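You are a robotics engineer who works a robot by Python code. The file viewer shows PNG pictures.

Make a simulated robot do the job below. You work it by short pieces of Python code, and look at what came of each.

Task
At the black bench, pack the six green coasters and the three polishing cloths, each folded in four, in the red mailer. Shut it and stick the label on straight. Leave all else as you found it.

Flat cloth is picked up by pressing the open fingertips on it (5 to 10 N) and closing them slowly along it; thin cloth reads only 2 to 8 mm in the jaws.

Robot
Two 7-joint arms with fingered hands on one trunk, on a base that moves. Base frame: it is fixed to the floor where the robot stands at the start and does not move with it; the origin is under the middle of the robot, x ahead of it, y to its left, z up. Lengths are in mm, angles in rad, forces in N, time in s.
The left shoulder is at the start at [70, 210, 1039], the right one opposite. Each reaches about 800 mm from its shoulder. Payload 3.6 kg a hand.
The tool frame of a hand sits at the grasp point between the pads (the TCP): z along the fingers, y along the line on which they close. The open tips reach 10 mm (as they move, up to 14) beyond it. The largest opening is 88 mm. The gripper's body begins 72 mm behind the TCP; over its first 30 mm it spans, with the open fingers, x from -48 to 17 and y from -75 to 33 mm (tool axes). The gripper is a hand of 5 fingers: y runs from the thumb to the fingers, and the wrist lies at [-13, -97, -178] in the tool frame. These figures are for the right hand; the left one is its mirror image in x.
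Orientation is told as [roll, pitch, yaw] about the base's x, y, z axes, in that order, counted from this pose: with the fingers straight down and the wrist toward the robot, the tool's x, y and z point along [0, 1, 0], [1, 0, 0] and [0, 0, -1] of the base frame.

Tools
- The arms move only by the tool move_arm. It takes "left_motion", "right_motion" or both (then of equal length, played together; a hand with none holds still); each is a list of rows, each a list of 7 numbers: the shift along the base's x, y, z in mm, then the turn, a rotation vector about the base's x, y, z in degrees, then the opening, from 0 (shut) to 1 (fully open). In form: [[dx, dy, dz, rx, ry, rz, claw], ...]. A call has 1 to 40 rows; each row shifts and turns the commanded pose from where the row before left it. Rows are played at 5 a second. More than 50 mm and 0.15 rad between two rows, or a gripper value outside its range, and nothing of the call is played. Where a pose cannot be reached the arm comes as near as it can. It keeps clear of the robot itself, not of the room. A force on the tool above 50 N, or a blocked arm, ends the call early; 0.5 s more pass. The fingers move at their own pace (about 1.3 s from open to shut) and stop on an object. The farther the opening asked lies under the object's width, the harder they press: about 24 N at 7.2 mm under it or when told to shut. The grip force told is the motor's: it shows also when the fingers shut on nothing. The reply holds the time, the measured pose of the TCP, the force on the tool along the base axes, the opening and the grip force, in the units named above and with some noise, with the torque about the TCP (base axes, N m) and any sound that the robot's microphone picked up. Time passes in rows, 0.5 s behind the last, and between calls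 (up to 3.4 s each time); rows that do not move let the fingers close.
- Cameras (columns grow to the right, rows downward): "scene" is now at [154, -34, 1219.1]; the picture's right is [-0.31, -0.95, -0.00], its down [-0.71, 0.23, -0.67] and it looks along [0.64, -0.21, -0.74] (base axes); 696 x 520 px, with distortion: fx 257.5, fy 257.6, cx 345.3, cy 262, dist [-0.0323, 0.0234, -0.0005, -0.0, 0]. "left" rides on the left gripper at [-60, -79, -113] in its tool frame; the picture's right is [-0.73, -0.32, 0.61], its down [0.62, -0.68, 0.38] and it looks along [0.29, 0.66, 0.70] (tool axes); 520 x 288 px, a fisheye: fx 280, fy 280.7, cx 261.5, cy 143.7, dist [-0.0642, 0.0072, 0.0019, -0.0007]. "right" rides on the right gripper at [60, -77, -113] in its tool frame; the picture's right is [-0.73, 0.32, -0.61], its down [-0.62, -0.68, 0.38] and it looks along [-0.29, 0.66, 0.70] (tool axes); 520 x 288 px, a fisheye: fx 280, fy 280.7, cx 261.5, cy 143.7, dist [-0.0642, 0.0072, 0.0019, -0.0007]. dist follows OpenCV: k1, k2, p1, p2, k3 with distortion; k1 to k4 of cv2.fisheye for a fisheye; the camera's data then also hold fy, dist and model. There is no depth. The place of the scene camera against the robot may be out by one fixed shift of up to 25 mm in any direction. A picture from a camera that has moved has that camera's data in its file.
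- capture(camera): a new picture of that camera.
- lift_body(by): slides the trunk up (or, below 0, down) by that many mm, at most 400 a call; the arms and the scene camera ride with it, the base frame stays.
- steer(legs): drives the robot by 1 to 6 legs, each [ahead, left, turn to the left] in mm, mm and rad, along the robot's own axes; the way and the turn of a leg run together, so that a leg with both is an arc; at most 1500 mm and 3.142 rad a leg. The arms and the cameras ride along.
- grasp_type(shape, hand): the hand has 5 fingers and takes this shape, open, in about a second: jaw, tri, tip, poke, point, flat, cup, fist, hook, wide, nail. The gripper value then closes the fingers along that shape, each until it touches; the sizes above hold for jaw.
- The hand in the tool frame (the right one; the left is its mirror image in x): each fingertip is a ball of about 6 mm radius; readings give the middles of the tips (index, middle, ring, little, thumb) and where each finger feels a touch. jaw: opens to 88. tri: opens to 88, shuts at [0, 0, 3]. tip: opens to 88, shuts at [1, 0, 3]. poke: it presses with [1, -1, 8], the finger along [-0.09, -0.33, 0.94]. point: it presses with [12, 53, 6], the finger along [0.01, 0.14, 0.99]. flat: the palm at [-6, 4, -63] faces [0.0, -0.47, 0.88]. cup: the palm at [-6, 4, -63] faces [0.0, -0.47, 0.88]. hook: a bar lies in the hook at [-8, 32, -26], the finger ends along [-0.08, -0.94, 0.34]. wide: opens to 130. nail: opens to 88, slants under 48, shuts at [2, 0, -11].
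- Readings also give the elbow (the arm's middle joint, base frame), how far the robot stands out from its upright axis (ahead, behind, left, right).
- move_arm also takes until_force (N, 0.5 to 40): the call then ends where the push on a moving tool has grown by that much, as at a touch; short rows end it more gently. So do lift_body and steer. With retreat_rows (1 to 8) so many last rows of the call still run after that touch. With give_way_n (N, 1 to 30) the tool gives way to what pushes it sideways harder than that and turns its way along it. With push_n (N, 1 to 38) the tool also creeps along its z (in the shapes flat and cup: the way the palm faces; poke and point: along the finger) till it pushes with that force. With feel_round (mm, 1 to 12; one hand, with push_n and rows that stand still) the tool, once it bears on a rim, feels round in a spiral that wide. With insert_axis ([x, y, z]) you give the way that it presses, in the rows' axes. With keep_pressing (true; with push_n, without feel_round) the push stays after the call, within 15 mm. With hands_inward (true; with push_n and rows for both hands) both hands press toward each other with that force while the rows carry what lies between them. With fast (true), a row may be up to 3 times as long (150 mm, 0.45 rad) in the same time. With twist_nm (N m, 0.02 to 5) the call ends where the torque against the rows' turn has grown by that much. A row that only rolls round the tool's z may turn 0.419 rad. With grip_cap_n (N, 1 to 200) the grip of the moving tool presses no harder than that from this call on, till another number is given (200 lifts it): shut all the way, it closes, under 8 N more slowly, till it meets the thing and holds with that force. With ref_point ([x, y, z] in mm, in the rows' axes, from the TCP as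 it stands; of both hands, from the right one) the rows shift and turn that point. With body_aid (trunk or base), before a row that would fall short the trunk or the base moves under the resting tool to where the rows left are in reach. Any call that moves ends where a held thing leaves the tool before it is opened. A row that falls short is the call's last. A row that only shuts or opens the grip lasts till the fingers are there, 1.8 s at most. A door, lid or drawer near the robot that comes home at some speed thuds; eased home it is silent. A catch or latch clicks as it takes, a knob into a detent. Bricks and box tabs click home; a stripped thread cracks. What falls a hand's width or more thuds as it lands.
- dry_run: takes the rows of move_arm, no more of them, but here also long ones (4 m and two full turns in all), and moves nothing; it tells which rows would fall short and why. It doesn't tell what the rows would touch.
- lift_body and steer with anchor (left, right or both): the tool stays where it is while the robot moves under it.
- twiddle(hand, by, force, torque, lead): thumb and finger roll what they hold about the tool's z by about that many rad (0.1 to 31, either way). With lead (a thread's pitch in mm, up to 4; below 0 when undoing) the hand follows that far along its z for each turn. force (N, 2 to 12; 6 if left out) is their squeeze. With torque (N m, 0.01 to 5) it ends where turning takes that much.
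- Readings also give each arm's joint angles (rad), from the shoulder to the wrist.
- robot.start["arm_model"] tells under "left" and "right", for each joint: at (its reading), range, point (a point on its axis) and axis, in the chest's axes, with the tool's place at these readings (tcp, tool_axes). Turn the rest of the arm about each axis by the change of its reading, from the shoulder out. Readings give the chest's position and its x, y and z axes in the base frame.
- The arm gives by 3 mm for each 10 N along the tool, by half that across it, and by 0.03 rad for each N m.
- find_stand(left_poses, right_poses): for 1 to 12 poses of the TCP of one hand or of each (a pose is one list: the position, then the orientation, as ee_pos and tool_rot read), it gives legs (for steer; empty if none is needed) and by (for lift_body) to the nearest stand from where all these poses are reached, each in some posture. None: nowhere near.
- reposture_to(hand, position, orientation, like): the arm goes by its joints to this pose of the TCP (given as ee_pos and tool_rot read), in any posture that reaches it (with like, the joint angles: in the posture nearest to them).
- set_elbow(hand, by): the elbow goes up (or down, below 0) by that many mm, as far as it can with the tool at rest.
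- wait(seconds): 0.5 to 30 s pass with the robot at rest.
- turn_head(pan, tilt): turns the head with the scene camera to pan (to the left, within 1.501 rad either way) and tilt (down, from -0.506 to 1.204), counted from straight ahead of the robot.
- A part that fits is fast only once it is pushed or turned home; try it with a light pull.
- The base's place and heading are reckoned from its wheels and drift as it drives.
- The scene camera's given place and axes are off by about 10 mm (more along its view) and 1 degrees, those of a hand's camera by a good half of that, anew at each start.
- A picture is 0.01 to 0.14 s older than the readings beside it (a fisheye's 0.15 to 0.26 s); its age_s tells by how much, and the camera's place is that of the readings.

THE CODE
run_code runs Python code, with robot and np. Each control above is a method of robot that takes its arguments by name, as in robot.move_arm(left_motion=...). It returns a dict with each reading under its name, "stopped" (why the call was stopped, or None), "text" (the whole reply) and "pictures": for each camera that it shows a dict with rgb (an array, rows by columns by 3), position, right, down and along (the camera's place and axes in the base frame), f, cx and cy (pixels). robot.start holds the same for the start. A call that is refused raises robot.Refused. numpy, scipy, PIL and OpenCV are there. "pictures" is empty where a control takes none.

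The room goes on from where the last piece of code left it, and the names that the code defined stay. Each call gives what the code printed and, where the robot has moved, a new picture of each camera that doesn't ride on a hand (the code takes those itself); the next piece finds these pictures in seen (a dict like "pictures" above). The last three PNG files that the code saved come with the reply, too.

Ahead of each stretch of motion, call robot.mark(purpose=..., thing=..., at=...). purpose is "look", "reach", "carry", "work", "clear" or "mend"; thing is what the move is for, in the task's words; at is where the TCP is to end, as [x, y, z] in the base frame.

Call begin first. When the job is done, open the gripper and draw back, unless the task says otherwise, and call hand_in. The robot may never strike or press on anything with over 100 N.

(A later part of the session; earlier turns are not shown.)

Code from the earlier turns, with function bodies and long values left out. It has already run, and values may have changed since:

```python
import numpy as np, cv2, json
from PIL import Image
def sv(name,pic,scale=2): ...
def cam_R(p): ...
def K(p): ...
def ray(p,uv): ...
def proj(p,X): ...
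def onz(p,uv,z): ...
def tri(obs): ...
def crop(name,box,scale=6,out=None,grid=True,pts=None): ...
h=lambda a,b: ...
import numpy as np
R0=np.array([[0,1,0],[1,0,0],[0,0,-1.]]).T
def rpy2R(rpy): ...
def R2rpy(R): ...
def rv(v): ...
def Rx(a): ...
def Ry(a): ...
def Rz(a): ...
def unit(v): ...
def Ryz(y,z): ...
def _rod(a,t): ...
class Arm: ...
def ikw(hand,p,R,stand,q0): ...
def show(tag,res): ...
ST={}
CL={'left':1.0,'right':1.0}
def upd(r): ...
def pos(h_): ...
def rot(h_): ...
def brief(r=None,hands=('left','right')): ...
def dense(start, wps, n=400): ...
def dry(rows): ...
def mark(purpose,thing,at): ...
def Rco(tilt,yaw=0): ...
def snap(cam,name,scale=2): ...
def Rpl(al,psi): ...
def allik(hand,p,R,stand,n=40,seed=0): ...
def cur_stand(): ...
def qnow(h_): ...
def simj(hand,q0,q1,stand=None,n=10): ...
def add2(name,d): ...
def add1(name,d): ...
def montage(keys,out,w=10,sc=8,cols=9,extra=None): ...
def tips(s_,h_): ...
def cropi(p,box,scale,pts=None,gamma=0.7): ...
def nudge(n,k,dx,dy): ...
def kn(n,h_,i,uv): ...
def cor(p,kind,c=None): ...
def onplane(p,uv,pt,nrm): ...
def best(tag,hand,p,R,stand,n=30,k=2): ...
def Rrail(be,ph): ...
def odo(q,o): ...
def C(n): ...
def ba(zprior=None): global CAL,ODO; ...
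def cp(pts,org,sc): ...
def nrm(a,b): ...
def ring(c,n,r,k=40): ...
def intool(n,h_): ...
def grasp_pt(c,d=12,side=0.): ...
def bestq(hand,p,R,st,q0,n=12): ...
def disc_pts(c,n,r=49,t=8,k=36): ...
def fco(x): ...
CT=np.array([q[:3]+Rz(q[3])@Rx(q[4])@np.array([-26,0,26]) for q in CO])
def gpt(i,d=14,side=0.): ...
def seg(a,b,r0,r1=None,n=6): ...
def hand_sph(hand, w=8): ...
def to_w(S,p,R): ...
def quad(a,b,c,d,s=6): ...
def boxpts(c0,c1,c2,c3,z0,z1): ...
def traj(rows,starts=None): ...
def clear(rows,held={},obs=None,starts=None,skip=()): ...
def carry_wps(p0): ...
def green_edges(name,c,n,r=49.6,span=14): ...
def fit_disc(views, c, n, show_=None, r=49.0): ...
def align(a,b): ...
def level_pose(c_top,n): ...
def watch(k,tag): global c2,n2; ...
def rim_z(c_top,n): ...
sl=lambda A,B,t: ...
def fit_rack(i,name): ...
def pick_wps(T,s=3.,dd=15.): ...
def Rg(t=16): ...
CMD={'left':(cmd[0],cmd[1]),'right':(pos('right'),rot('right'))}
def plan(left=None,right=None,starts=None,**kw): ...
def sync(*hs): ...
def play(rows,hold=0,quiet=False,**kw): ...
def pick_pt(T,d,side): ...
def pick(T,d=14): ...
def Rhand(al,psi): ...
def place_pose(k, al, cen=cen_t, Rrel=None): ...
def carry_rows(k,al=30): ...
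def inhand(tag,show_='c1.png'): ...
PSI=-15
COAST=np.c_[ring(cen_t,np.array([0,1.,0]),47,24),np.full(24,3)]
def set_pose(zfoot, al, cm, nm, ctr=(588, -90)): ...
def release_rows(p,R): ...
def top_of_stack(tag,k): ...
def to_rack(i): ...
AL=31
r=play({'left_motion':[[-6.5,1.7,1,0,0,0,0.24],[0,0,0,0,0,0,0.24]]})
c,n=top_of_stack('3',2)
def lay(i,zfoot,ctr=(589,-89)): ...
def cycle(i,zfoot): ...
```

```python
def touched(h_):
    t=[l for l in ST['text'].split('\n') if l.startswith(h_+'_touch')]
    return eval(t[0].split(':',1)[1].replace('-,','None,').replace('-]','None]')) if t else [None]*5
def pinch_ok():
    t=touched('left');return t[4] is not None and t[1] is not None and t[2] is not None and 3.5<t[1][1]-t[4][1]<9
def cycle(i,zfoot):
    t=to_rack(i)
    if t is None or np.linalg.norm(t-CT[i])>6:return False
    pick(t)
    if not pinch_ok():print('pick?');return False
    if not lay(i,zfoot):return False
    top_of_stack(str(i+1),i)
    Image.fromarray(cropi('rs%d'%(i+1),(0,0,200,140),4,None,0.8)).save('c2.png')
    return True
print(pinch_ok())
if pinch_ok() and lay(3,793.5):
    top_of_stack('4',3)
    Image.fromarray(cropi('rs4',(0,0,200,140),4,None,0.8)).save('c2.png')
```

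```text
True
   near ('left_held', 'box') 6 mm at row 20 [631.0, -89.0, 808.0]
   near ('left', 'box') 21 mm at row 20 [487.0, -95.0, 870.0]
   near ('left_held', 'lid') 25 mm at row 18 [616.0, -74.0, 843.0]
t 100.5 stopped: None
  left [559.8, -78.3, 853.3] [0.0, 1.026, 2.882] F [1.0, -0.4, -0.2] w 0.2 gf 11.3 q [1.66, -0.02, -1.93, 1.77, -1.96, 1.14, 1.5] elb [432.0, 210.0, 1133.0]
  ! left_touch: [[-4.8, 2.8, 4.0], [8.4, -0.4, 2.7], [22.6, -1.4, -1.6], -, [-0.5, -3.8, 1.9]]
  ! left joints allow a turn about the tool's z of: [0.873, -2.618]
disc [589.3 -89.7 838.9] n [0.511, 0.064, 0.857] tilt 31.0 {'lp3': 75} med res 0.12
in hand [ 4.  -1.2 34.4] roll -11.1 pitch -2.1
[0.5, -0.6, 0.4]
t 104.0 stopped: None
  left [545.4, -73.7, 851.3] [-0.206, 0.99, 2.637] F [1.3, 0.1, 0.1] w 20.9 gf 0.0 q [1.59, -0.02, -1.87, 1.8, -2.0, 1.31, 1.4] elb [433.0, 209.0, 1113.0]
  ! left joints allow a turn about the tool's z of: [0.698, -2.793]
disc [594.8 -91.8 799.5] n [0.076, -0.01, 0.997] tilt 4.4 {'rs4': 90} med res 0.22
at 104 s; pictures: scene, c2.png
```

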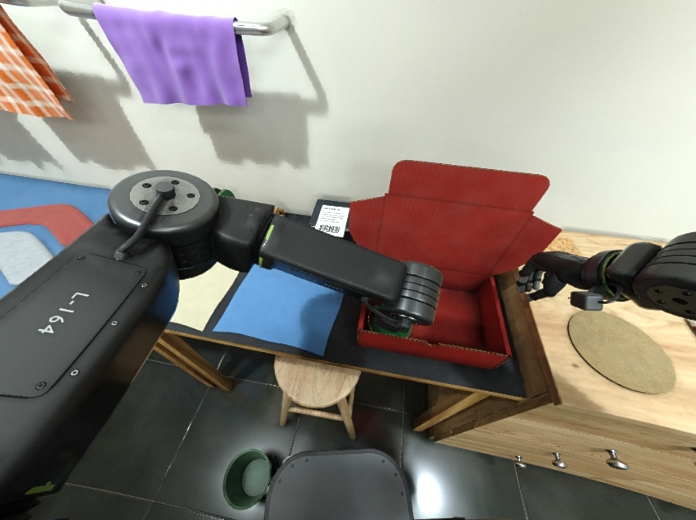

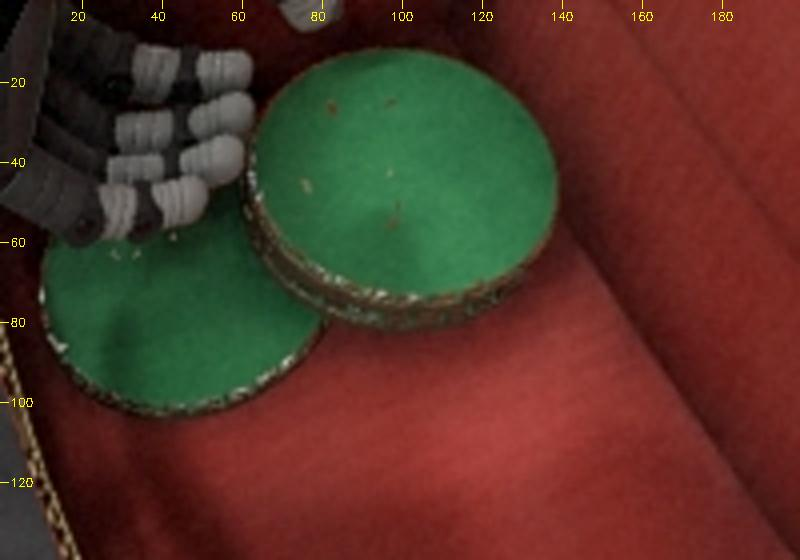

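```python
print(cycle(4,799.0))
```

```text
near ('left', 'box') 9 mm at row 1 [474.0, -87.0, 868.0]
t 108.1 stopped: None
  left [751.7, 404.1, 883.7] [-0.801, -0.197, 1.716] F [-0.1, 0.6, 0.5] w 18.6 gf 0.2 q [1.71, 0.4, -2.38, 1.18, -2.37, 1.21, -0.15] elb [394.0, 339.0, 1135.0]
  ! left joints allow a turn about the tool's z of: [0.698, -6.283]
coaster 5 pts 23 [-0.8 -1.2  0.1] top [768.7 407.3 862. ] was [768.5 407.2 862. ] res 0.50
coaster 6 pts 15 [ 0.1 -0.8 -0.9] top [769.2 440.1 861.9] was [770.1 439.3 861.9] res 2.52
gap 32.69723323333516
t 111.2 stopped: None
  left [772.3, 404.2, 863.5] [-0.806, -0.199, 1.714] F [0.3, -0.1, -0.1] w 0.7 gf 12.0 q [1.58, 0.35, -2.28, 0.98, -2.42, 1.16, -0.22] elb [402.0, 324.0, 1102.0]
  ! left_mean force: [0.02, -0.24, 0.38]
  ! left_touch: [[-4.0, 3.1, 2.3], [9.6, 2.7, 2.5], [22.7, 4.0, -1.0], [32.9, 1.5, -7.4], [0.4, -2.8, 2.5]]
  ! right_mean force: [0.17, 0.07, -0.39]
  ! left joints allow a turn about the tool's z of: [0.698, -0.873]
[[-4.1, 7.5, 3.3], [10.1, 5.7, 3.8], [22.8, 7.2, 1.0], [36.2, 3.2, -9.8], [0.0, -6.9, 1.6]]
   near ('left_held', 'box') 6 mm at row 21 [631.0, -90.0, 815.0]
   near ('left_held', 'lid') 23 mm at row 19 [616.0, -87.0, 846.0]
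   near ('left', 'box') 25 mm at row 21 [487.0, -96.0, 878.0]
t 116.1 stopped: None
  left [560.0, -78.7, 859.6] [-0.002, 1.024, 2.88] F [0.5, -0.8, -0.2] w 0.0 gf 12.1 q [1.68, -0.02, -1.92, 1.77, -1.94, 1.14, 1.49] elb [432.0, 210.0, 1138.0]
  ! left_touch: [[-5.5, 4.3, 2.5], [8.9, 2.6, 2.5], [21.5, -1.0, -0.4], -, [0.7, -3.1, 3.4]]
  ! left joints allow a turn about the tool's z of: [0.873, -2.618]
disc [590.4 -92.1 840.9] n [0.551, 0.007, 0.835] tilt 33.4 {'lp4': 80} med res 0.16
in hand [ 5.6  1.6 37.7] roll -8.6 pitch 1.1
[0.9, -1.0, -0.3]
t 119.6 stopped: None
  left [544.0, -71.4, 860.6] [-0.175, 1.033, 2.676] F [1.3, -1.3, -0.2] w 21.6 gf 0.0 q [1.69, -0.02, -1.93, 1.85, -1.98, 1.22, 1.5] elb [432.0, 208.0, 1141.0]
  ! left joints allow a turn about the tool's z of: [0.698, -2.793]
disc [594.2 -86.2 805.4] n [0.08, -0.008, 0.997] tilt 4.6 {'rs5': 81} med res 0.16
True
at 120 s; pictures: scene, c2.png
```

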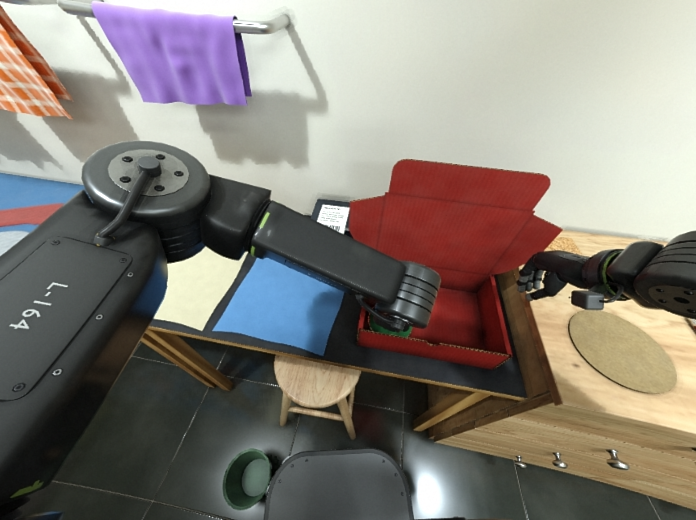

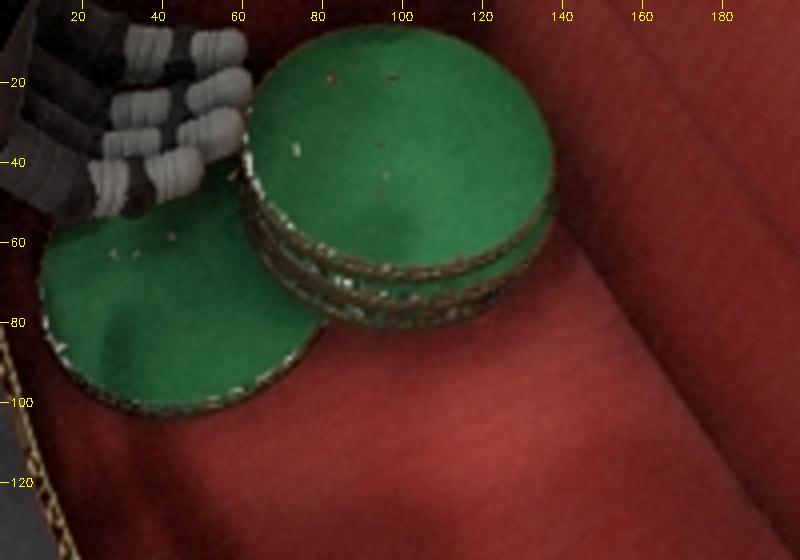

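```python
t=to_rack(5)
if t is not None:
    if np.linalg.norm(t-CT[5])>3:t=CT[5]+[0,0.5,0]
    pick(t)
    if pinch_ok() and lay(5,805.0):
        top_of_stack('6',5)
        Image.fromarray(cropi('rs6',(0,0,200,140),4,None,0.8)).save('c2.png')
```

```text
near ('left', 'box') 12 mm at row 1 [477.0, -86.0, 868.0]
t 123.9 stopped: None
  left [754.1, 436.9, 883.8] [-0.805, -0.194, 1.716] F [-0.3, -0.5, -0.1] w 17.7 gf 0.0 q [1.67, 0.46, -2.32, 1.12, -2.42, 1.15, -0.21] elb [386.0, 354.0, 1126.0]
  ! left joints allow a turn about the tool's z of: [0.524, -1.396]
coaster 6 pts 18 [-0.1 -1.3  1. ] top [771.1 440.6 861.9] was [770.1 439.3 861.9] res 0.40
t 127.1 stopped: None
  left [775.3, 437.6, 862.8] [-0.803, -0.194, 1.714] F [0.1, 0.0, 0.0] w 2.3 gf 12.4 q [1.56, 0.39, -2.25, 0.9, -2.43, 1.09, -0.28] elb [397.0, 334.0, 1094.0]
  ! left_mean force: [0.0, -0.05, 0.23]
  ! left_touch: [[-5.1, 1.7, 1.8], [8.5, 0.7, 2.5], [22.6, 2.2, -1.0], [33.9, 2.9, -6.5], [-0.2, -3.9, 3.6]]
  ! right_mean force: [0.25, -0.37, -0.43]
  ! left joints allow a turn about the tool's z of: [0.524, -0.698]
[[-4.9, 6.2, 3.0], [8.8, 5.3, 4.8], [24.7, 5.3, 0.2], [36.4, 2.6, -10.1], [-0.9, -8.4, 1.3]]
   near ('left_held', 'box') 5 mm at row 22 [632.0, -90.0, 821.0]
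   near ('left_held', 'lid') 21 mm at row 21 [620.0, -76.0, 843.0]
   near ('left', 'box') 29 mm at row 22 [488.0, -96.0, 883.0]
t 132.0 stopped: None
  left [559.9, -78.2, 865.6] [-0.005, 1.024, 2.878] F [0.6, -0.6, -0.4] w 0.5 gf 11.5 q [1.7, -0.02, -1.92, 1.78, -1.92, 1.14, 1.49] elb [431.0, 210.0, 1144.0]
  ! left_touch: [[-6.1, 2.5, 2.8], [7.1, 1.0, 3.0], [22.6, -1.9, -1.6], -, [0.2, -4.2, 3.1]]
  ! left joints allow a turn about the tool's z of: [0.873, -2.618]
disc [589.8 -91.2 849.7] n [0.535, -0.021, 0.845] tilt 32.3 {'lp5': 74} med res 0.16
in hand [ 5.2 -0.5 35.8] roll -6.8 pitch 0.4
[0.7, -0.3, 0.0]
t 135.8 stopped: None
  left [544.8, -72.6, 864.1] [-0.138, 1.03, 2.719] F [1.2, -0.6, -0.2] w 18.4 gf 0.0 q [1.69, -0.02, -1.92, 1.84, -1.97, 1.21, 1.5] elb [432.0, 209.0, 1143.0]
  ! left joints allow a turn about the tool's z of: [0.698, -2.793]
disc [594.5 -92.2 811.3] n [0.082, -0.014, 0.997] tilt 4.8 {'rs6': 79} med res 0.07
at 136 s; pictures: scene, c2.png
```

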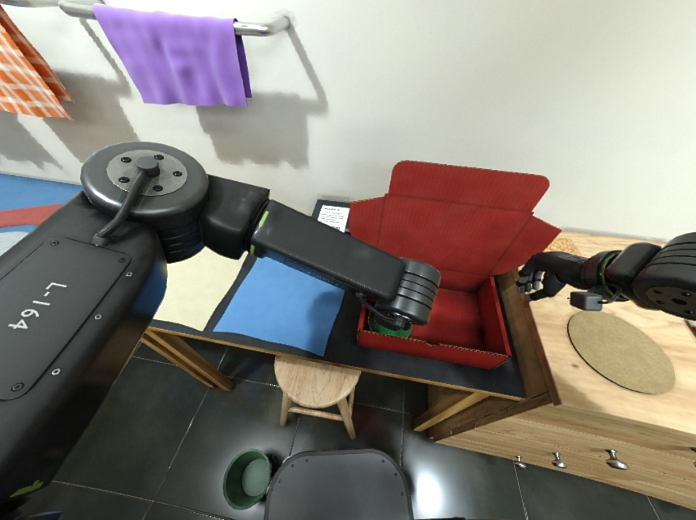

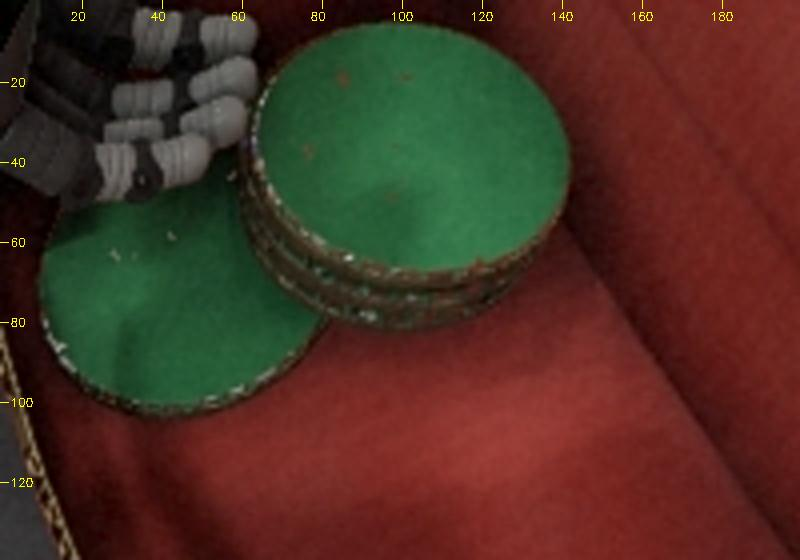

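```python
def ortho(name,x0,x1,y0,y1,z=781,sc=2.5,out='top.png',pts=None,gamma=0.8,ret=False):
    p=C(name);xs=np.arange(x1,x0,-1/sc);ys=np.arange(y1,y0,-1/sc)
    X,Y=np.meshgrid(xs,ys,indexing='ij');W=np.c_[X.ravel(),Y.ravel(),np.full(X.size,z)]
    c=(W-p['position'])@cam_R(p)
    if p['model']=='radial':
        a=c[:,0]/c[:,2];b=c[:,1]/c[:,2];r2=a*a+b*b;k=p['dist'];f_=1+k[0]*r2+k[1]*r2**2+k[4]*r2**3
        U=np.c_[p['f']*(a*f_+2*k[2]*a*b+k[3]*(r2+2*a*a))+p['cx'],p['fy']*(b*f_+k[2]*(r2+2*b*b)+2*k[3]*a*b)+p['cy']]
    else:U=proj(p,W)
    U[c[:,2]<1]=-10
    U=U.reshape(*X.shape,2).astype(np.float32)
    raw=cv2.remap(p['rgb'],U[...,0],U[...,1],cv2.INTER_CUBIC)
    im=np.ascontiguousarray((255*(raw/255.)**gamma).astype(np.uint8))
    for x in range(int(np.ceil(x0/50)*50),int(x1),50):
        v=int((x1-x)*sc);cv2.putText(im,str(x),(2,v+4),0,0.4,(255,255,0),1)
        for y in range(int(np.ceil(y0/50)*50),int(y1),50):
            cv2.drawMarker(im,(int((y1-y)*sc),v),(255,255,0),cv2.MARKER_CROSS,5,1)
    for y in range(int(np.ceil(y0/50)*50),int(y1),50):cv2.putText(im,str(y),(int((y1-y)*sc)-12,12),0,0.4,(255,255,0),1)
    if pts is not None:
        for q in np.atleast_2d(pts):cv2.drawMarker(im,(int((y1-q[1])*sc),int((x1-q[0])*sc)),(255,0,255),cv2.MARKER_TILTED_CROSS,10,1)
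    if out:Image.fromarray(im).save(out)
    return (raw,xs,ys) if ret else im
def cmask(raw,col):
    f=raw.astype(float);r_,g_,b_=f[...,0],f[...,1],f[...,2];s_=f.sum(2)+1
    if col=='blue':m=((b_-r_)/s_>0.12)&(b_>65)&(g_>r_)
    if col=='yellow':m=((g_-b_)/s_>0.025)&(g_>105)&((r_-g_)/s_<0.03)&((g_-r_)/s_<0.03)
    if col=='purple':m=((b_-g_)/s_>0.1)&((r_-g_)/s_>0.03)&(b_>r_)
    return m
def outline(name,col,box,z=781,sc=2):
    raw,xs,ys=ortho(name,*box,z=z,sc=sc,out=None,ret=True)
    m=cv2.morphologyEx(cmask(raw,col).astype(np.uint8),cv2.MORPH_OPEN,np.ones((5,5),np.uint8))
    cs,_=cv2.findContours(m,cv2.RETR_EXTERNAL,cv2.CHAIN_APPROX_NONE);c=max(cs,key=cv2.contourArea)[:,0]
    Q=np.c_[xs[c[:,1]],ys[c[:,0]]].astype(np.float32);(cx,cy),(w,hh),a=cv2.minAreaRect(Q)
    print(col,'area %.0f'%cv2.contourArea(Q),'rect centre %.1f %.1f size %.0f x %.0f angle %.1f'%(cx,cy,w,hh,a))
    return Q
def spans(Q,axis,vals):
    for v in vals:
        k=np.abs(Q[:,axis]-v)<0.6;o_=Q[k,1-axis]
        if len(o_):print('  at','xy'[axis],v,': %.0f .. %.0f mid %.1f'%(o_.min(),o_.max(),(o_.min()+o_.max())/2))
Qb=outline('s4','blue',(400,740,0,330));spans(Qb,1,range(60,290,30));spans(Qb,0,(460,500,565,620,670))
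Qy=outline('s4','yellow',(420,730,300,590));spans(Qy,1,range(330,570,30));spans(Qy,0,(470,520,575,630,690))
ortho('s4',380,880,-50,620,sc=2);
```

```text
blue area 64570 rect centre 567.7 164.1 size 263 x 268 angle 84.5
  at y 60 : 428 .. 684 mid 555.8
  at y 90 : 434 .. 689 mid 561.5
  at y 120 : 440 .. 694 mid 567.2
  at y 150 : 443 .. 700 mid 571.2
  at y 180 : 445 .. 700 mid 572.8
  at y 210 : 448 .. 699 mid 573.5
  at y 240 : 452 .. 700 mid 575.8
  at y 270 : 450 .. 702 mid 576.2
  at x 460 : 51 .. 306 mid 178.5
  at x 500 : 45 .. 301 mid 173.0
  at x 565 : 33 .. 296 mid 164.5
  at x 620 : 34 .. 288 mid 160.8
  at x 670 : 31 .. 284 mid 157.8
yellow area 63878 rect centre 581.6 440.0 size 260 x 264 angle 86.4
  at y 330 : 444 .. 700 mid 572.2
  at y 360 : 450 .. 700 mid 575.2
  at y 390 : 454 .. 707 mid 580.8
  at y 420 : 456 .. 712 mid 583.5
  at y 450 : 456 .. 714 mid 585.0
  at y 480 : 458 .. 712 mid 585.5
  at y 510 : 460 .. 710 mid 585.5
  at y 540 : 460 .. 710 mid 585.2
  at x 470 : 324 .. 576 mid 450.0
  at x 520 : 318 .. 572 mid 445.2
  at x 575 : 310 .. 568 mid 439.5
  at x 630 : 310 .. 563 mid 436.5
  at x 690 : 310 .. 562 mid 436.2
at 136 s; pictures: top.png
```

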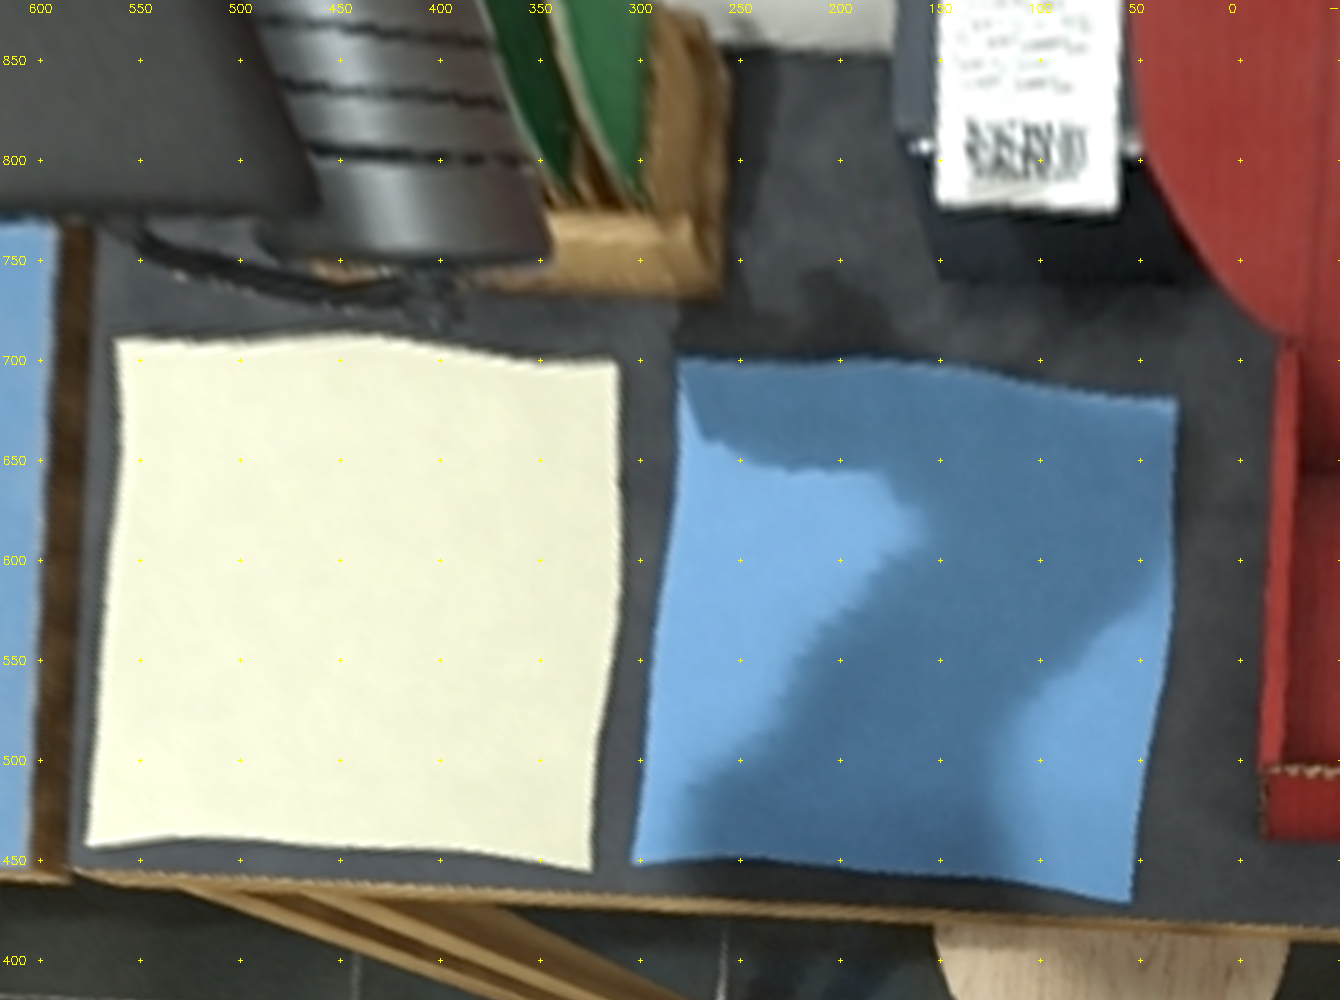

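```python
ZB=780.
def Rd(yaw,pitch=-2,roll=0): return Rz(yaw)@Rx(roll)@Ry(pitch)@R0
RR1=Rd(4,-2,3);RL1=Rd(-13,-2,-3)
pR=np.array([559,68,ZB+32]);pL=np.array([577,262,ZB+32])
p0,R0_=CMD['left'];Rm=Rco(55,-10)
Lw=[([535,-50,925],sl(R0_,Rm,0.15),0.24),([545,120,935],sl(R0_,Rm,0.7),0.3),([575,235,905],sl(Rm,RL1,0.3),0.45),(pL+[0,0,40],sl(Rm,RL1,0.85),0.6),(pL,RL1,0.68)]
Rw=[([545,-290,925],None,0.3),([555,-220,905],Rd(15),0.3),([555,-90,900],Rd(15),0.3),([553,45,880],Rd(8),0.6),(pR,RR1,0.68)]
rows=plan(left=Lw,right=Rw,step=42,rstep=8)
dry(rows);clear(rows)
st=cur_stand()
for tag,d in(('on',[0,0,-22]),('up',[0,0,115]),('end',[-95,8,-15])):
    b=bestq('right',pR+d,RR1,st,[1.3,0.6,-1.7,2,0.8,-1.2,1.4]);print(tag,'R',b and (round(b[0],2),b[1][0].round(2).tolist(),b[1][3][3].round().tolist()))
    b=bestq('left',pL+d,RL1,st,[1.3,0.9,-1.7,2,-2.2,1.1,-1.8]);print(tag,'L',b and (round(b[0],2),b[1][0].round(2).tolist(),b[1][3][3].round().tolist()))
```

```text
24 rows; every row is in reach
left fingertips at the last pose, as now bent (base frame): [[593.0, 253.0, 809.0], [597.0, 267.0, 808.0], [600.0, 280.0, 812.0], [604.0, 292.0, 821.0], [561.0, 265.0, 809.0]]
right fingertips at the last pose, as now bent (base frame): [[567.0, 74.0, 809.0], [568.0, 60.0, 808.0], [570.0, 46.0, 811.0], [571.0, 33.0, 820.0], [550.0, 68.0, 809.0]]
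   near ('left', 'box') 19 mm at row 1 [478.0, -85.0, 877.0]
   near ('right', 'lid') 20 mm at row 7 [605.0, -260.0, 938.0]
   near ('right', 'bench') 20 mm at row 24 [516.0, 65.0, 807.0]
   near ('left', 'bench') 24 mm at row 24 [544.0, 269.0, 811.0]
   near ('right', 'box') 25 mm at row 19 [523.0, -15.0, 888.0]
on R (np.float64(0.16), [1.63, 0.18, -2.15, 1.87, 0.74, -1.25, 2.15], [505.0, -203.0, 1120.0])
on L (np.float64(0.6), [1.29, 1.03, -1.71, 1.86, -2.26, 0.66, -2.38], [255.0, 463.0, 1061.0])
up R (np.float64(0.18), [2.01, 0.23, -2.06, 2.01, 1.11, -1.23, 2.03], [483.0, -220.0, 1234.0])
up L (np.float64(0.52), [1.84, 1.08, -1.95, 1.99, -1.88, 0.79, -2.46], [245.0, 471.0, 1150.0])
end R (np.float64(0.07), [1.78, -0.05, -2.25, 2.09, 0.83, -1.34, 2.52], [489.0, -135.0, 1162.0])
end L (np.float64(0.32), [1.56, 1.26, -2.11, 2.2, -2.51, 0.62, -2.11], [191.0, 490.0, 1100.0])
at 136 s; pictures: scene
```

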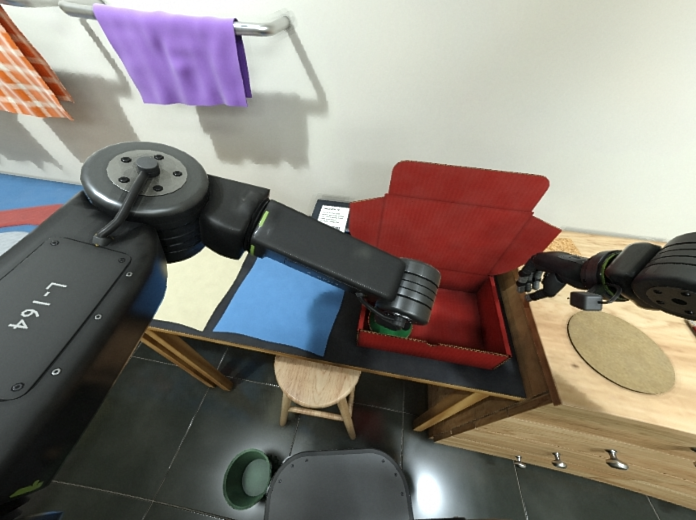

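```python
mark('reach','the blue polishing cloth',pR)
r=upd(robot.grasp_type(shape='jaw',hand='right'));CL['right']=1.0
rows=plan(left=Lw,right=Rw,step=42,rstep=8);clear(rows)
r=play(rows);print(r['left_fingertips'],r['right_fingertips'])
snap('left','l30');snap('right','r30');snap('scene','s30',0)
print(tips(ST,'left'),tips(ST,'right'))
```

```text
near ('left', 'box') 15 mm at row 1 [479.0, -88.0, 869.0]
   near ('right', 'bench') 21 mm at row 26 [530.0, 66.0, 808.0]
   near ('right', 'lid') 22 mm at row 9 [603.0, -260.0, 938.0]
   near ('left', 'bench') 24 mm at row 26 [544.0, 269.0, 811.0]
   near ('right', 'box') 25 mm at row 21 [533.0, -12.0, 888.0]
t 143.4 stopped: None
  left [578.0, 262.4, 811.8] [-0.056, -0.037, -0.227] F [0.3, -1.4, -2.9] w 61.6 gf 0.1 q [1.95, 0.81, -2.55, 1.9, -2.48, 0.35, -1.74] elb [302.0, 435.0, 1180.0]
  right [559.8, 67.9, 812.5] [0.051, -0.03, 0.068] F [0.5, -0.1, -1.1] w 60.0 gf 0.1 q [1.68, 0.2, -2.12, 1.92, 0.78, -1.27, 2.13] elb [505.0, -209.0, 1137.0]
  ! left joints allow a turn about the tool's z of: [0.0, -2.443]
  ! right joints allow a turn about the tool's z of: [1.745, -3.142]
[[-4.9, 34.4, 3.6], [9.2, 36.3, 3.4], [24.0, 36.4, -0.3], [35.4, 33.6, -9.9], [-0.4, -37.3, 2.8]] [[4.3, 35.5, 3.1], [-9.5, 36.2, 3.2], [-24.6, 35.9, -0.2], [-35.5, 34.3, -10.1], [-0.4, -36.1, 2.8]]
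[[610.5 249.7 809.8]
 [615.5 263.  809.2]
 [618.9 277.6 812.1]
 [618.5 289.9 820.9]
 [541.7 270.2 807.6]] [[595.   74.8 810.7]
 [596.6  61.1 809.9]
 [597.3  45.8 812.5]
 [596.2  34.3 821.8]
 [523.9  65.2 808.6]]
at 143 s; pictures: scene, l30.png, r30.png
```

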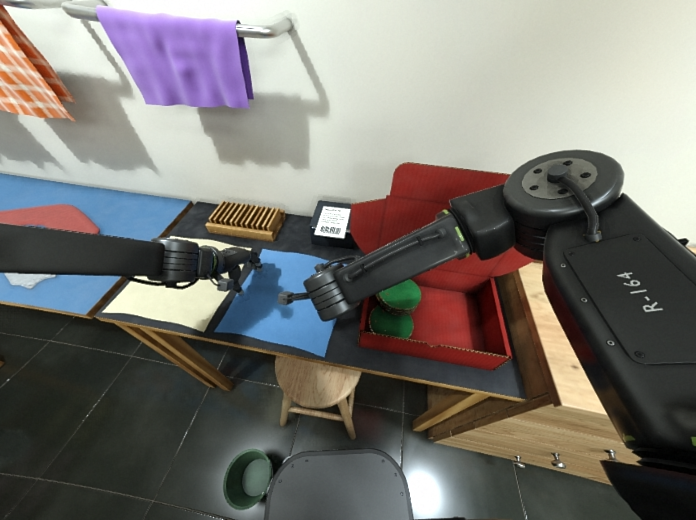

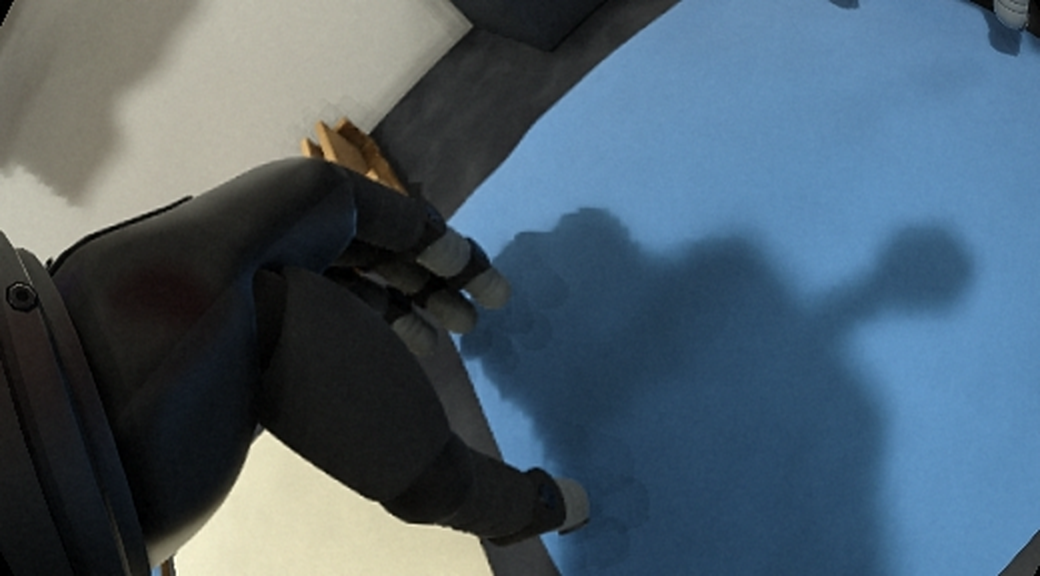

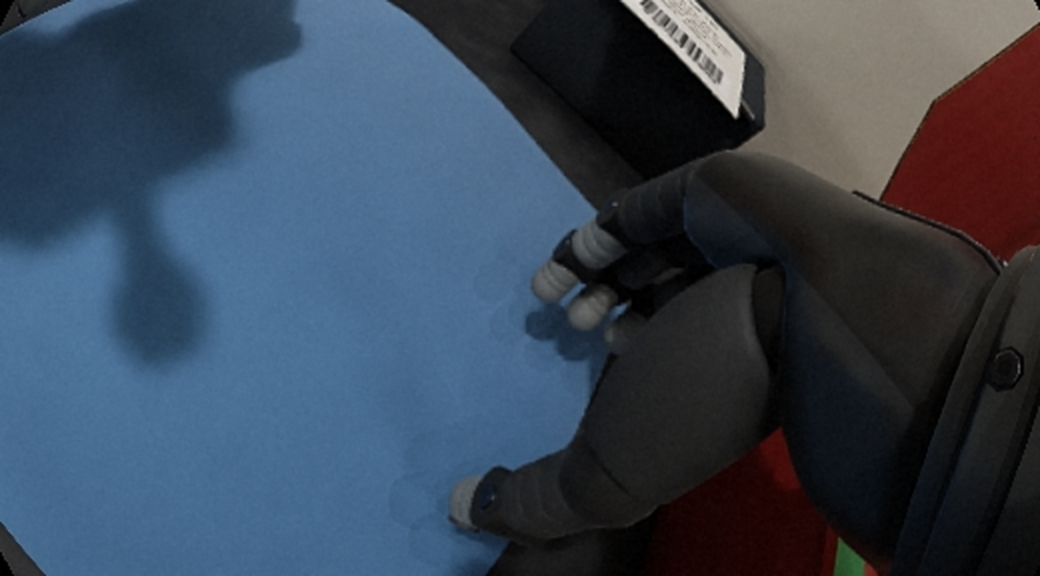

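```python
RR1=Rd(4,0,3);RL1=Rd(-13,0,-3)
pR[2]=pL[2]=ZB+12
mark('reach','the blue polishing cloth',pR)
r=play(plan(left=[(pL,RL1,0.68)],right=[(pR,RR1,0.68)],step=10,ease=False))
mark('work','the blue polishing cloth',pR)
press=[[0,0,0,0,0,0,0.68]]*4
r=play({'left_motion':press,'right_motion':press},push_n=6,keep_pressing=True)
```

```text
t 144.5 stopped: None
  left [577.7, 261.7, 791.9] [-0.054, 0.0, -0.227] F [0.1, -1.3, -3.3] w 61.9 gf 0.0 q [1.87, 0.81, -2.49, 1.86, -2.39, 0.38, -1.86] elb [307.0, 434.0, 1162.0]
  right [559.2, 67.7, 792.0] [0.049, 0.002, 0.066] F [0.6, -0.3, -0.5] w 60.0 gf 0.1 q [1.64, 0.2, -2.13, 1.88, 0.78, -1.24, 2.11] elb [506.0, -207.0, 1123.0]
  ! left joints allow a turn about the tool's z of: [0.175, -2.443]
  ! right joints allow a turn about the tool's z of: [1.745, -3.142]
t 145.5 stopped: None
  left [578.4, 260.9, 790.0] [-0.051, -0.009, -0.225] F [0.7, -0.8, 8.4] w 59.6 gf 0.0 q [1.85, 0.81, -2.47, 1.84, -2.41, 0.38, -1.85] elb [308.0, 435.0, 1158.0]
  right [559.7, 67.7, 790.0] [0.047, -0.003, 0.066] F [1.0, -0.9, 6.6] w 60.3 gf 0.0 q [1.63, 0.19, -2.13, 1.87, 0.77, -1.23, 2.11] elb [506.0, -206.0, 1121.0]
  ! left_mean force: [0.71, -0.69, 4.1]
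  ! left_still pressing with: 6
  ! right_mean force: [0.85, -0.72, 2.6]
  ! right_still pressing with: 6
  ! left joints allow a turn about the tool's z of: [0.175, -2.443]
  ! right joints allow a turn about the tool's z of: [1.745, -3.142]
at 145 s; pictures: scene
```

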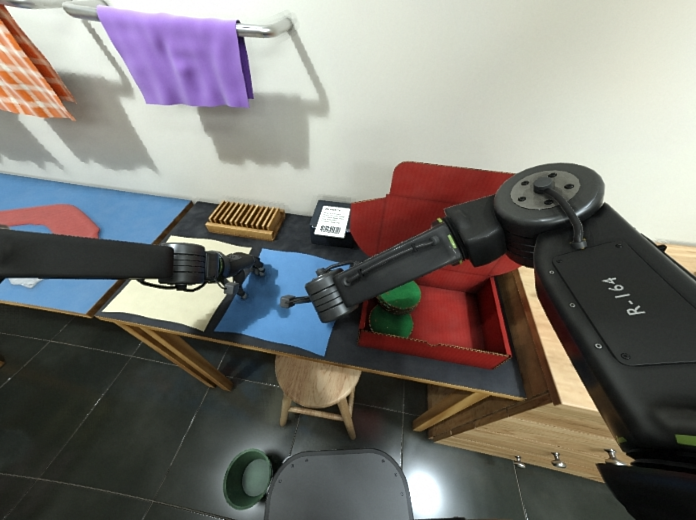

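```python
cl=[[0,0,0,0,0,0,c] for c in np.linspace(0.6,0,9)]
r=play({'left_motion':cl,'right_motion':cl},push_n=6,grip_cap_n=15,hold=1);print(r['left_fingertips'],r['right_fingertips'])
snap('left','l31');snap('right','r31');snap('scene','s31',0)
Image.fromarray(cropi('s31',(190,220,380,370),6,None,0.8)).save('c1.png')
```

```text
t 147.0 stopped: stopped in row 3 (right hand): the held thing left the tool; the commanded pose is now the measured one
  left [579.4, 260.7, 790.0] [-0.052, -0.011, -0.23] F [1.0, -2.9, 0.1] w 22.3 gf 3.6 q [1.85, 0.81, -2.47, 1.85, -2.41, 0.38, -1.85] elb [307.0, 435.0, 1158.0]
  right [560.8, 68.2, 790.4] [0.047, -0.005, 0.068] F [-0.7, 0.7, 3.0] w 42.1 gf 0.0 q [1.64, 0.19, -2.13, 1.87, 0.77, -1.24, 2.11] elb [506.0, -206.0, 1121.0]
  ! left_mean force: [1.06, -2.41, 4.39]
  ! right_mean force: [1.29, -0.19, 5.8]
  ! left joints allow a turn about the tool's z of: [0.175, -2.443]
  ! right joints allow a turn about the tool's z of: [1.745, -3.142]
  ! stopped in row 3 (right hand): the held thing left the tool; the commanded pose is now the measured one
[[-4.8, 14.5, 3.2], [8.4, 17.7, 3.2], [22.5, 13.3, 0.3], [36.0, 13.2, -9.2], [-0.2, -14.6, 2.2]] [[4.5, 30.2, 2.3], [-8.7, 25.6, 2.8], [-24.3, 25.0, 1.2], [-36.2, 27.5, -10.6], [0.1, -27.4, 2.4]]
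at 147 s; pictures: scene, l31.png, r31.png, c1.png
```

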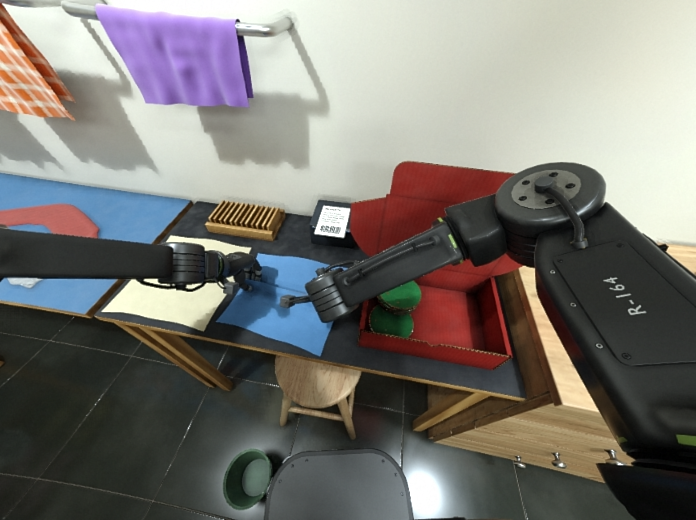

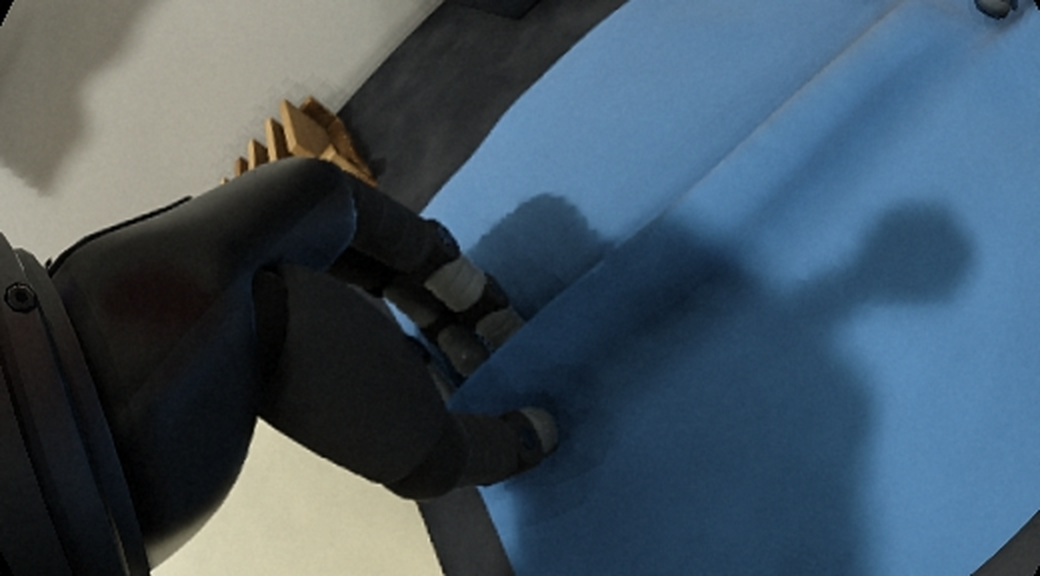

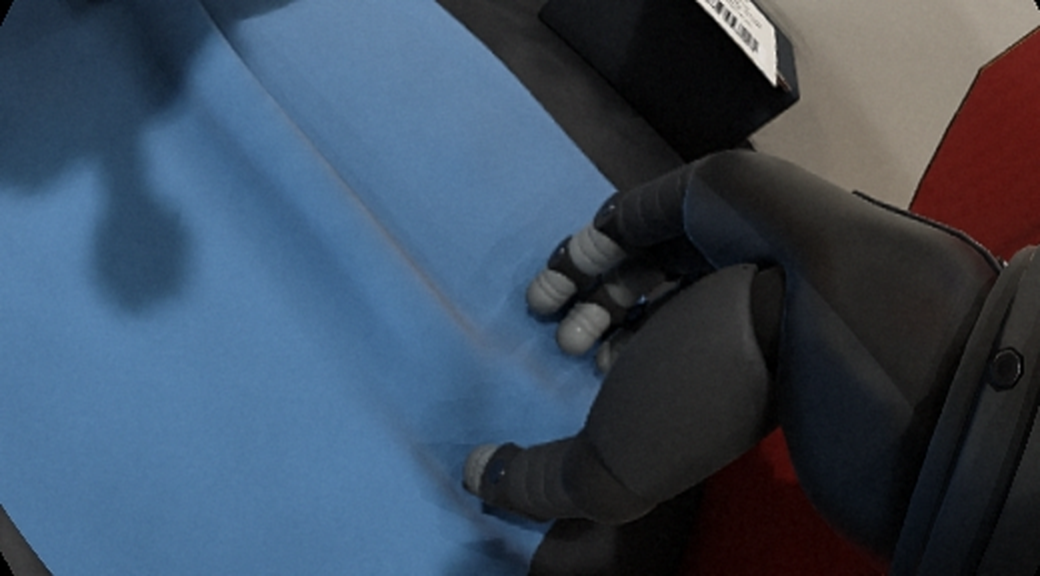

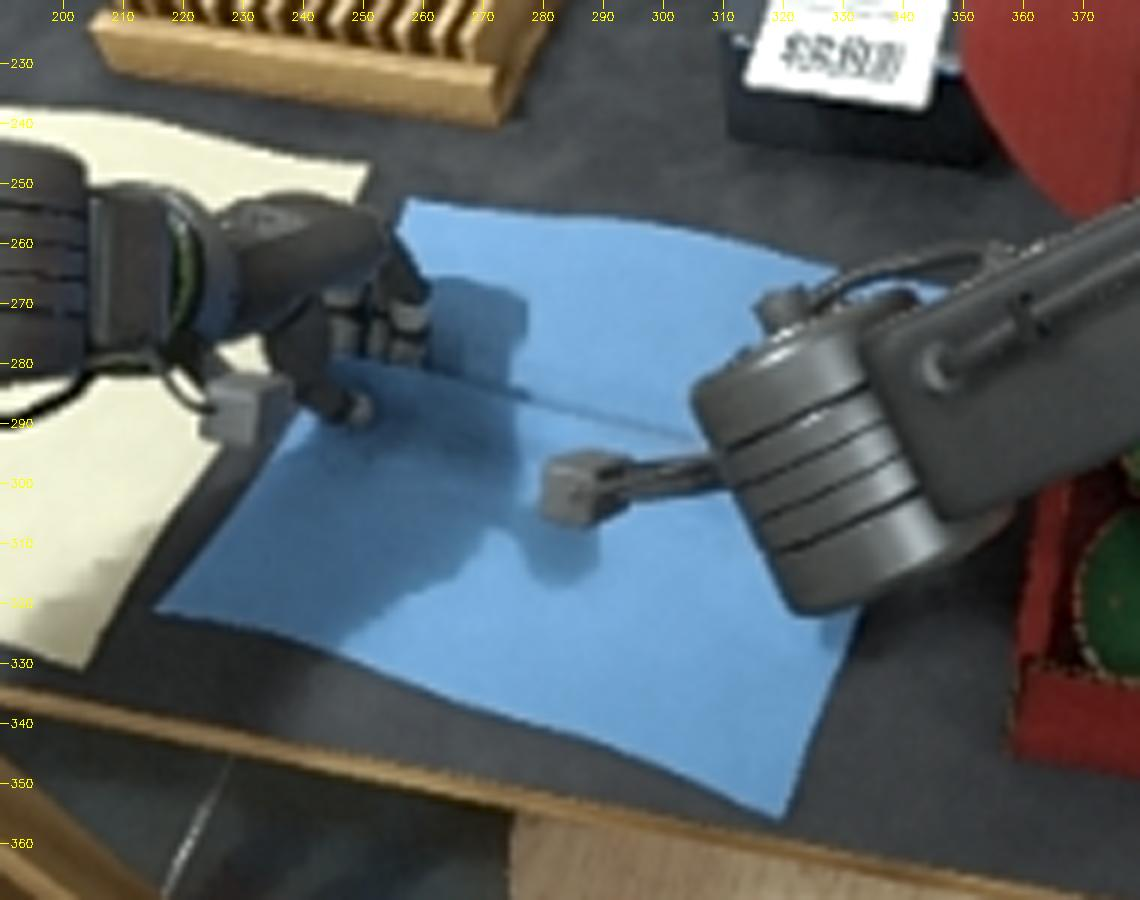

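```python
print(ST['text'])
a=ortho('s31',400,730,0,330,sc=1.6,out=None,pts=Qb[::40])
b=ortho('r31',400,730,0,330,sc=1.6,out=None,pts=Qb[::40])
c=ortho('l31',400,730,0,330,sc=1.6,out=None,pts=Qb[::40])
Image.fromarray(np.hstack([a,b,c])).save('c1.png')
```

```text
time_s: 147.0
left_ee_pos: [579.4, 260.7, 790.0]
left_tool_rot: [-0.052, -0.011, -0.23]
left_force: [1.0, -2.9, 0.1]
left_mean force: [1.06, -2.41, 4.39]
left_torque: [0.12, -0.24, -0.06]
left_grip_width: 22.3
left_grip_force: 3.6
left_shape: jaw
left_fingertips: [[-4.8, 14.5, 3.2], [8.4, 17.7, 3.2], [22.5, 13.3, 0.3], [36.0, 13.2, -9.2], [-0.2, -14.6, 2.2]]
left_joint angles: [1.852, 0.812, -2.47, 1.848, -2.412, 0.375, -1.854]
left_elbow: [307.0, 435.0, 1158.0]
right_ee_pos: [560.8, 68.2, 790.4]
right_tool_rot: [0.047, -0.005, 0.068]
right_force: [-0.7, 0.7, 3.0]
right_mean force: [1.29, -0.19, 5.8]
right_torque: [0.04, -0.09, -0.03]
right_grip_width: 42.1
right_grip_force: 0.0
right_shape: jaw
right_fingertips: [[4.5, 30.2, 2.3], [-8.7, 25.6, 2.8], [-24.3, 25.0, 1.2], [-36.2, 27.5, -10.6], [0.1, -27.4, 2.4]]
right_joint angles: [1.635, 0.194, -2.133, 1.869, 0.771, -1.236, 2.114]
right_elbow: [506.0, -206.0, 1121.0]
left joints allow a turn about the tool's z of: [0.175, -2.443]
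right joints allow a turn about the tool's z of: [1.745, -3.142]
trunk travel left (down, up): [-653.0, 287.0]
robot x, y, heading: [92.2, -27.4, 0.173]
stands out: [580.0, 270.0, 500.0, 310.0]
chest position: [95.1, -28.1, 1117.1]
chest axes: [[0.9849, 0.1729, -0.0023], [-0.1729, 0.9849, -0.0008], [0.0022, 0.0012, 1.0]]
head pan, tilt: [-0.051, 0.881]
stopped in row 3 (right hand): the held thing left the tool; the commanded pose is now the measured one
at 147 s; pictures: c1.png
```

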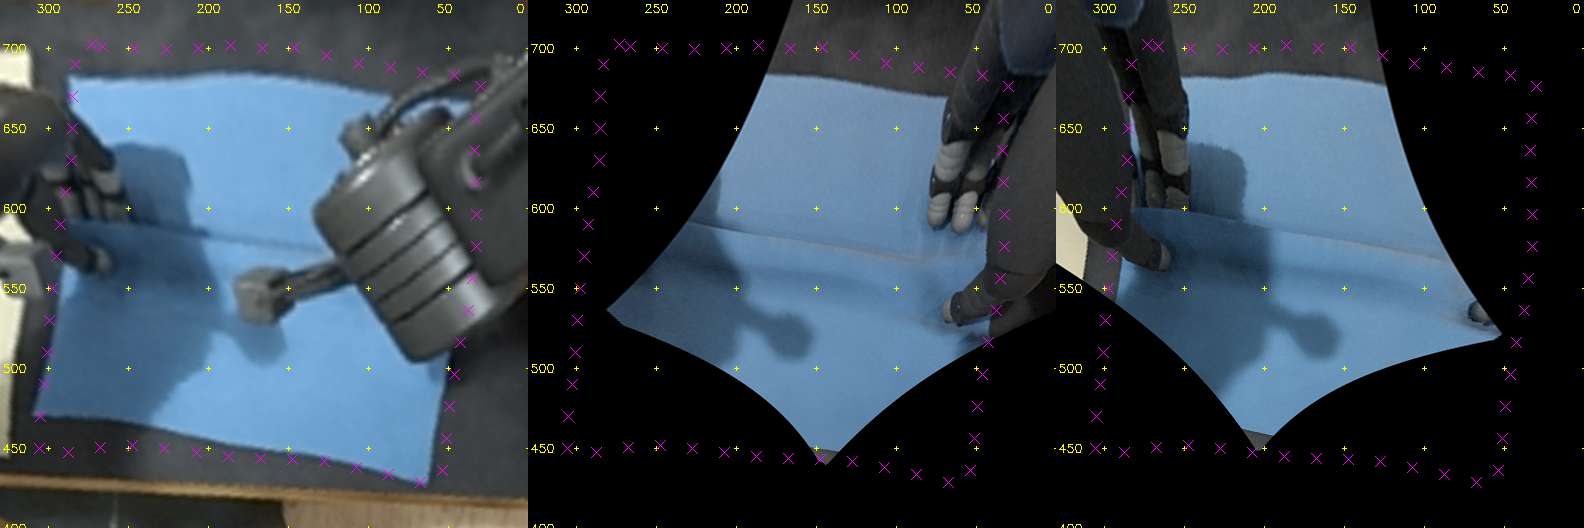

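```python
CL['right']=0.5;CL['left']=0.25;sync()
p=np.array([551.5,68,791.])
mark('mend','the blue polishing cloth',p)
RR1=Rd(4,-1,3)
r=play(plan(right=[(pos('right')+[-1,0,6],None,0.55),(p+[0,0,5],RR1,0.55),(p,RR1,0.55)],step=7,ease=False),quiet=True)
mark('work','the blue polishing cloth',p)
rr=[[0,0,0,0,0,0,c] for c in [0.55,0.55,0.55,0.45,0.35,0.25,0.15,0.05,0,0]]
ll=[[0,0,0,0,0,0,c] for c in [0.25,0.25,0.25,0.25,0.25,0.2,0.12,0.05,0,0]]
r=play({'left_motion':ll,'right_motion':rr},push_n=7,grip_cap_n=15);print(r['left_fingertips'],r['right_fingertips'])
snap('left','l32',0);snap('right','r32',0);snap('scene','s32',0)
Image.fromarray(np.hstack([ortho(k,400,730,0,330,sc=1.6,out=None,pts=Qb[::40]) for k in('s32','r32','l32')])).save('c1.png')
Image.fromarray(np.hstack([cropi('l32',(140,60,400,288),3),cropi('r32',(120,60,380,288),3)])).save('c2.png')
```

```text
t 152.2 stopped: None
  left [579.9, 259.2, 788.8] [-0.054, -0.012, -0.23] F [1.4, -4.1, 6.9] w 7.1 gf 15.1 q [1.84, 0.81, -2.46, 1.84, -2.42, 0.37, -1.85] elb [308.0, 435.0, 1155.0]
  right [552.0, 68.4, 789.1] [0.056, -0.017, 0.066] F [1.6, 1.1, 6.0] w 10.6 gf 14.9 q [1.62, 0.19, -2.13, 1.89, 0.74, -1.27, 2.14] elb [505.0, -206.0, 1117.0]
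  ! left_mean force: [1.21, -1.95, 6.23]
  ! right_mean force: [1.85, 0.05, 6.0]
  ! left joints allow a turn about the tool's z of: [0.175, -2.443]
  ! right joints allow a turn about the tool's z of: [1.745, -3.316]
[[-4.6, 7.9, 1.9], [9.4, 7.0, 1.6], [23.0, 4.2, -0.1], [35.3, 5.7, -9.3], [-1.1, -4.5, 0.2]] [[5.7, 9.9, 1.8], [-8.8, 9.9, 2.2], [-23.0, 6.2, 0.0], [-35.9, 8.2, -9.5], [1.3, -3.3, -0.3]]
at 152 s; pictures: scene, c1.png, c2.png
```

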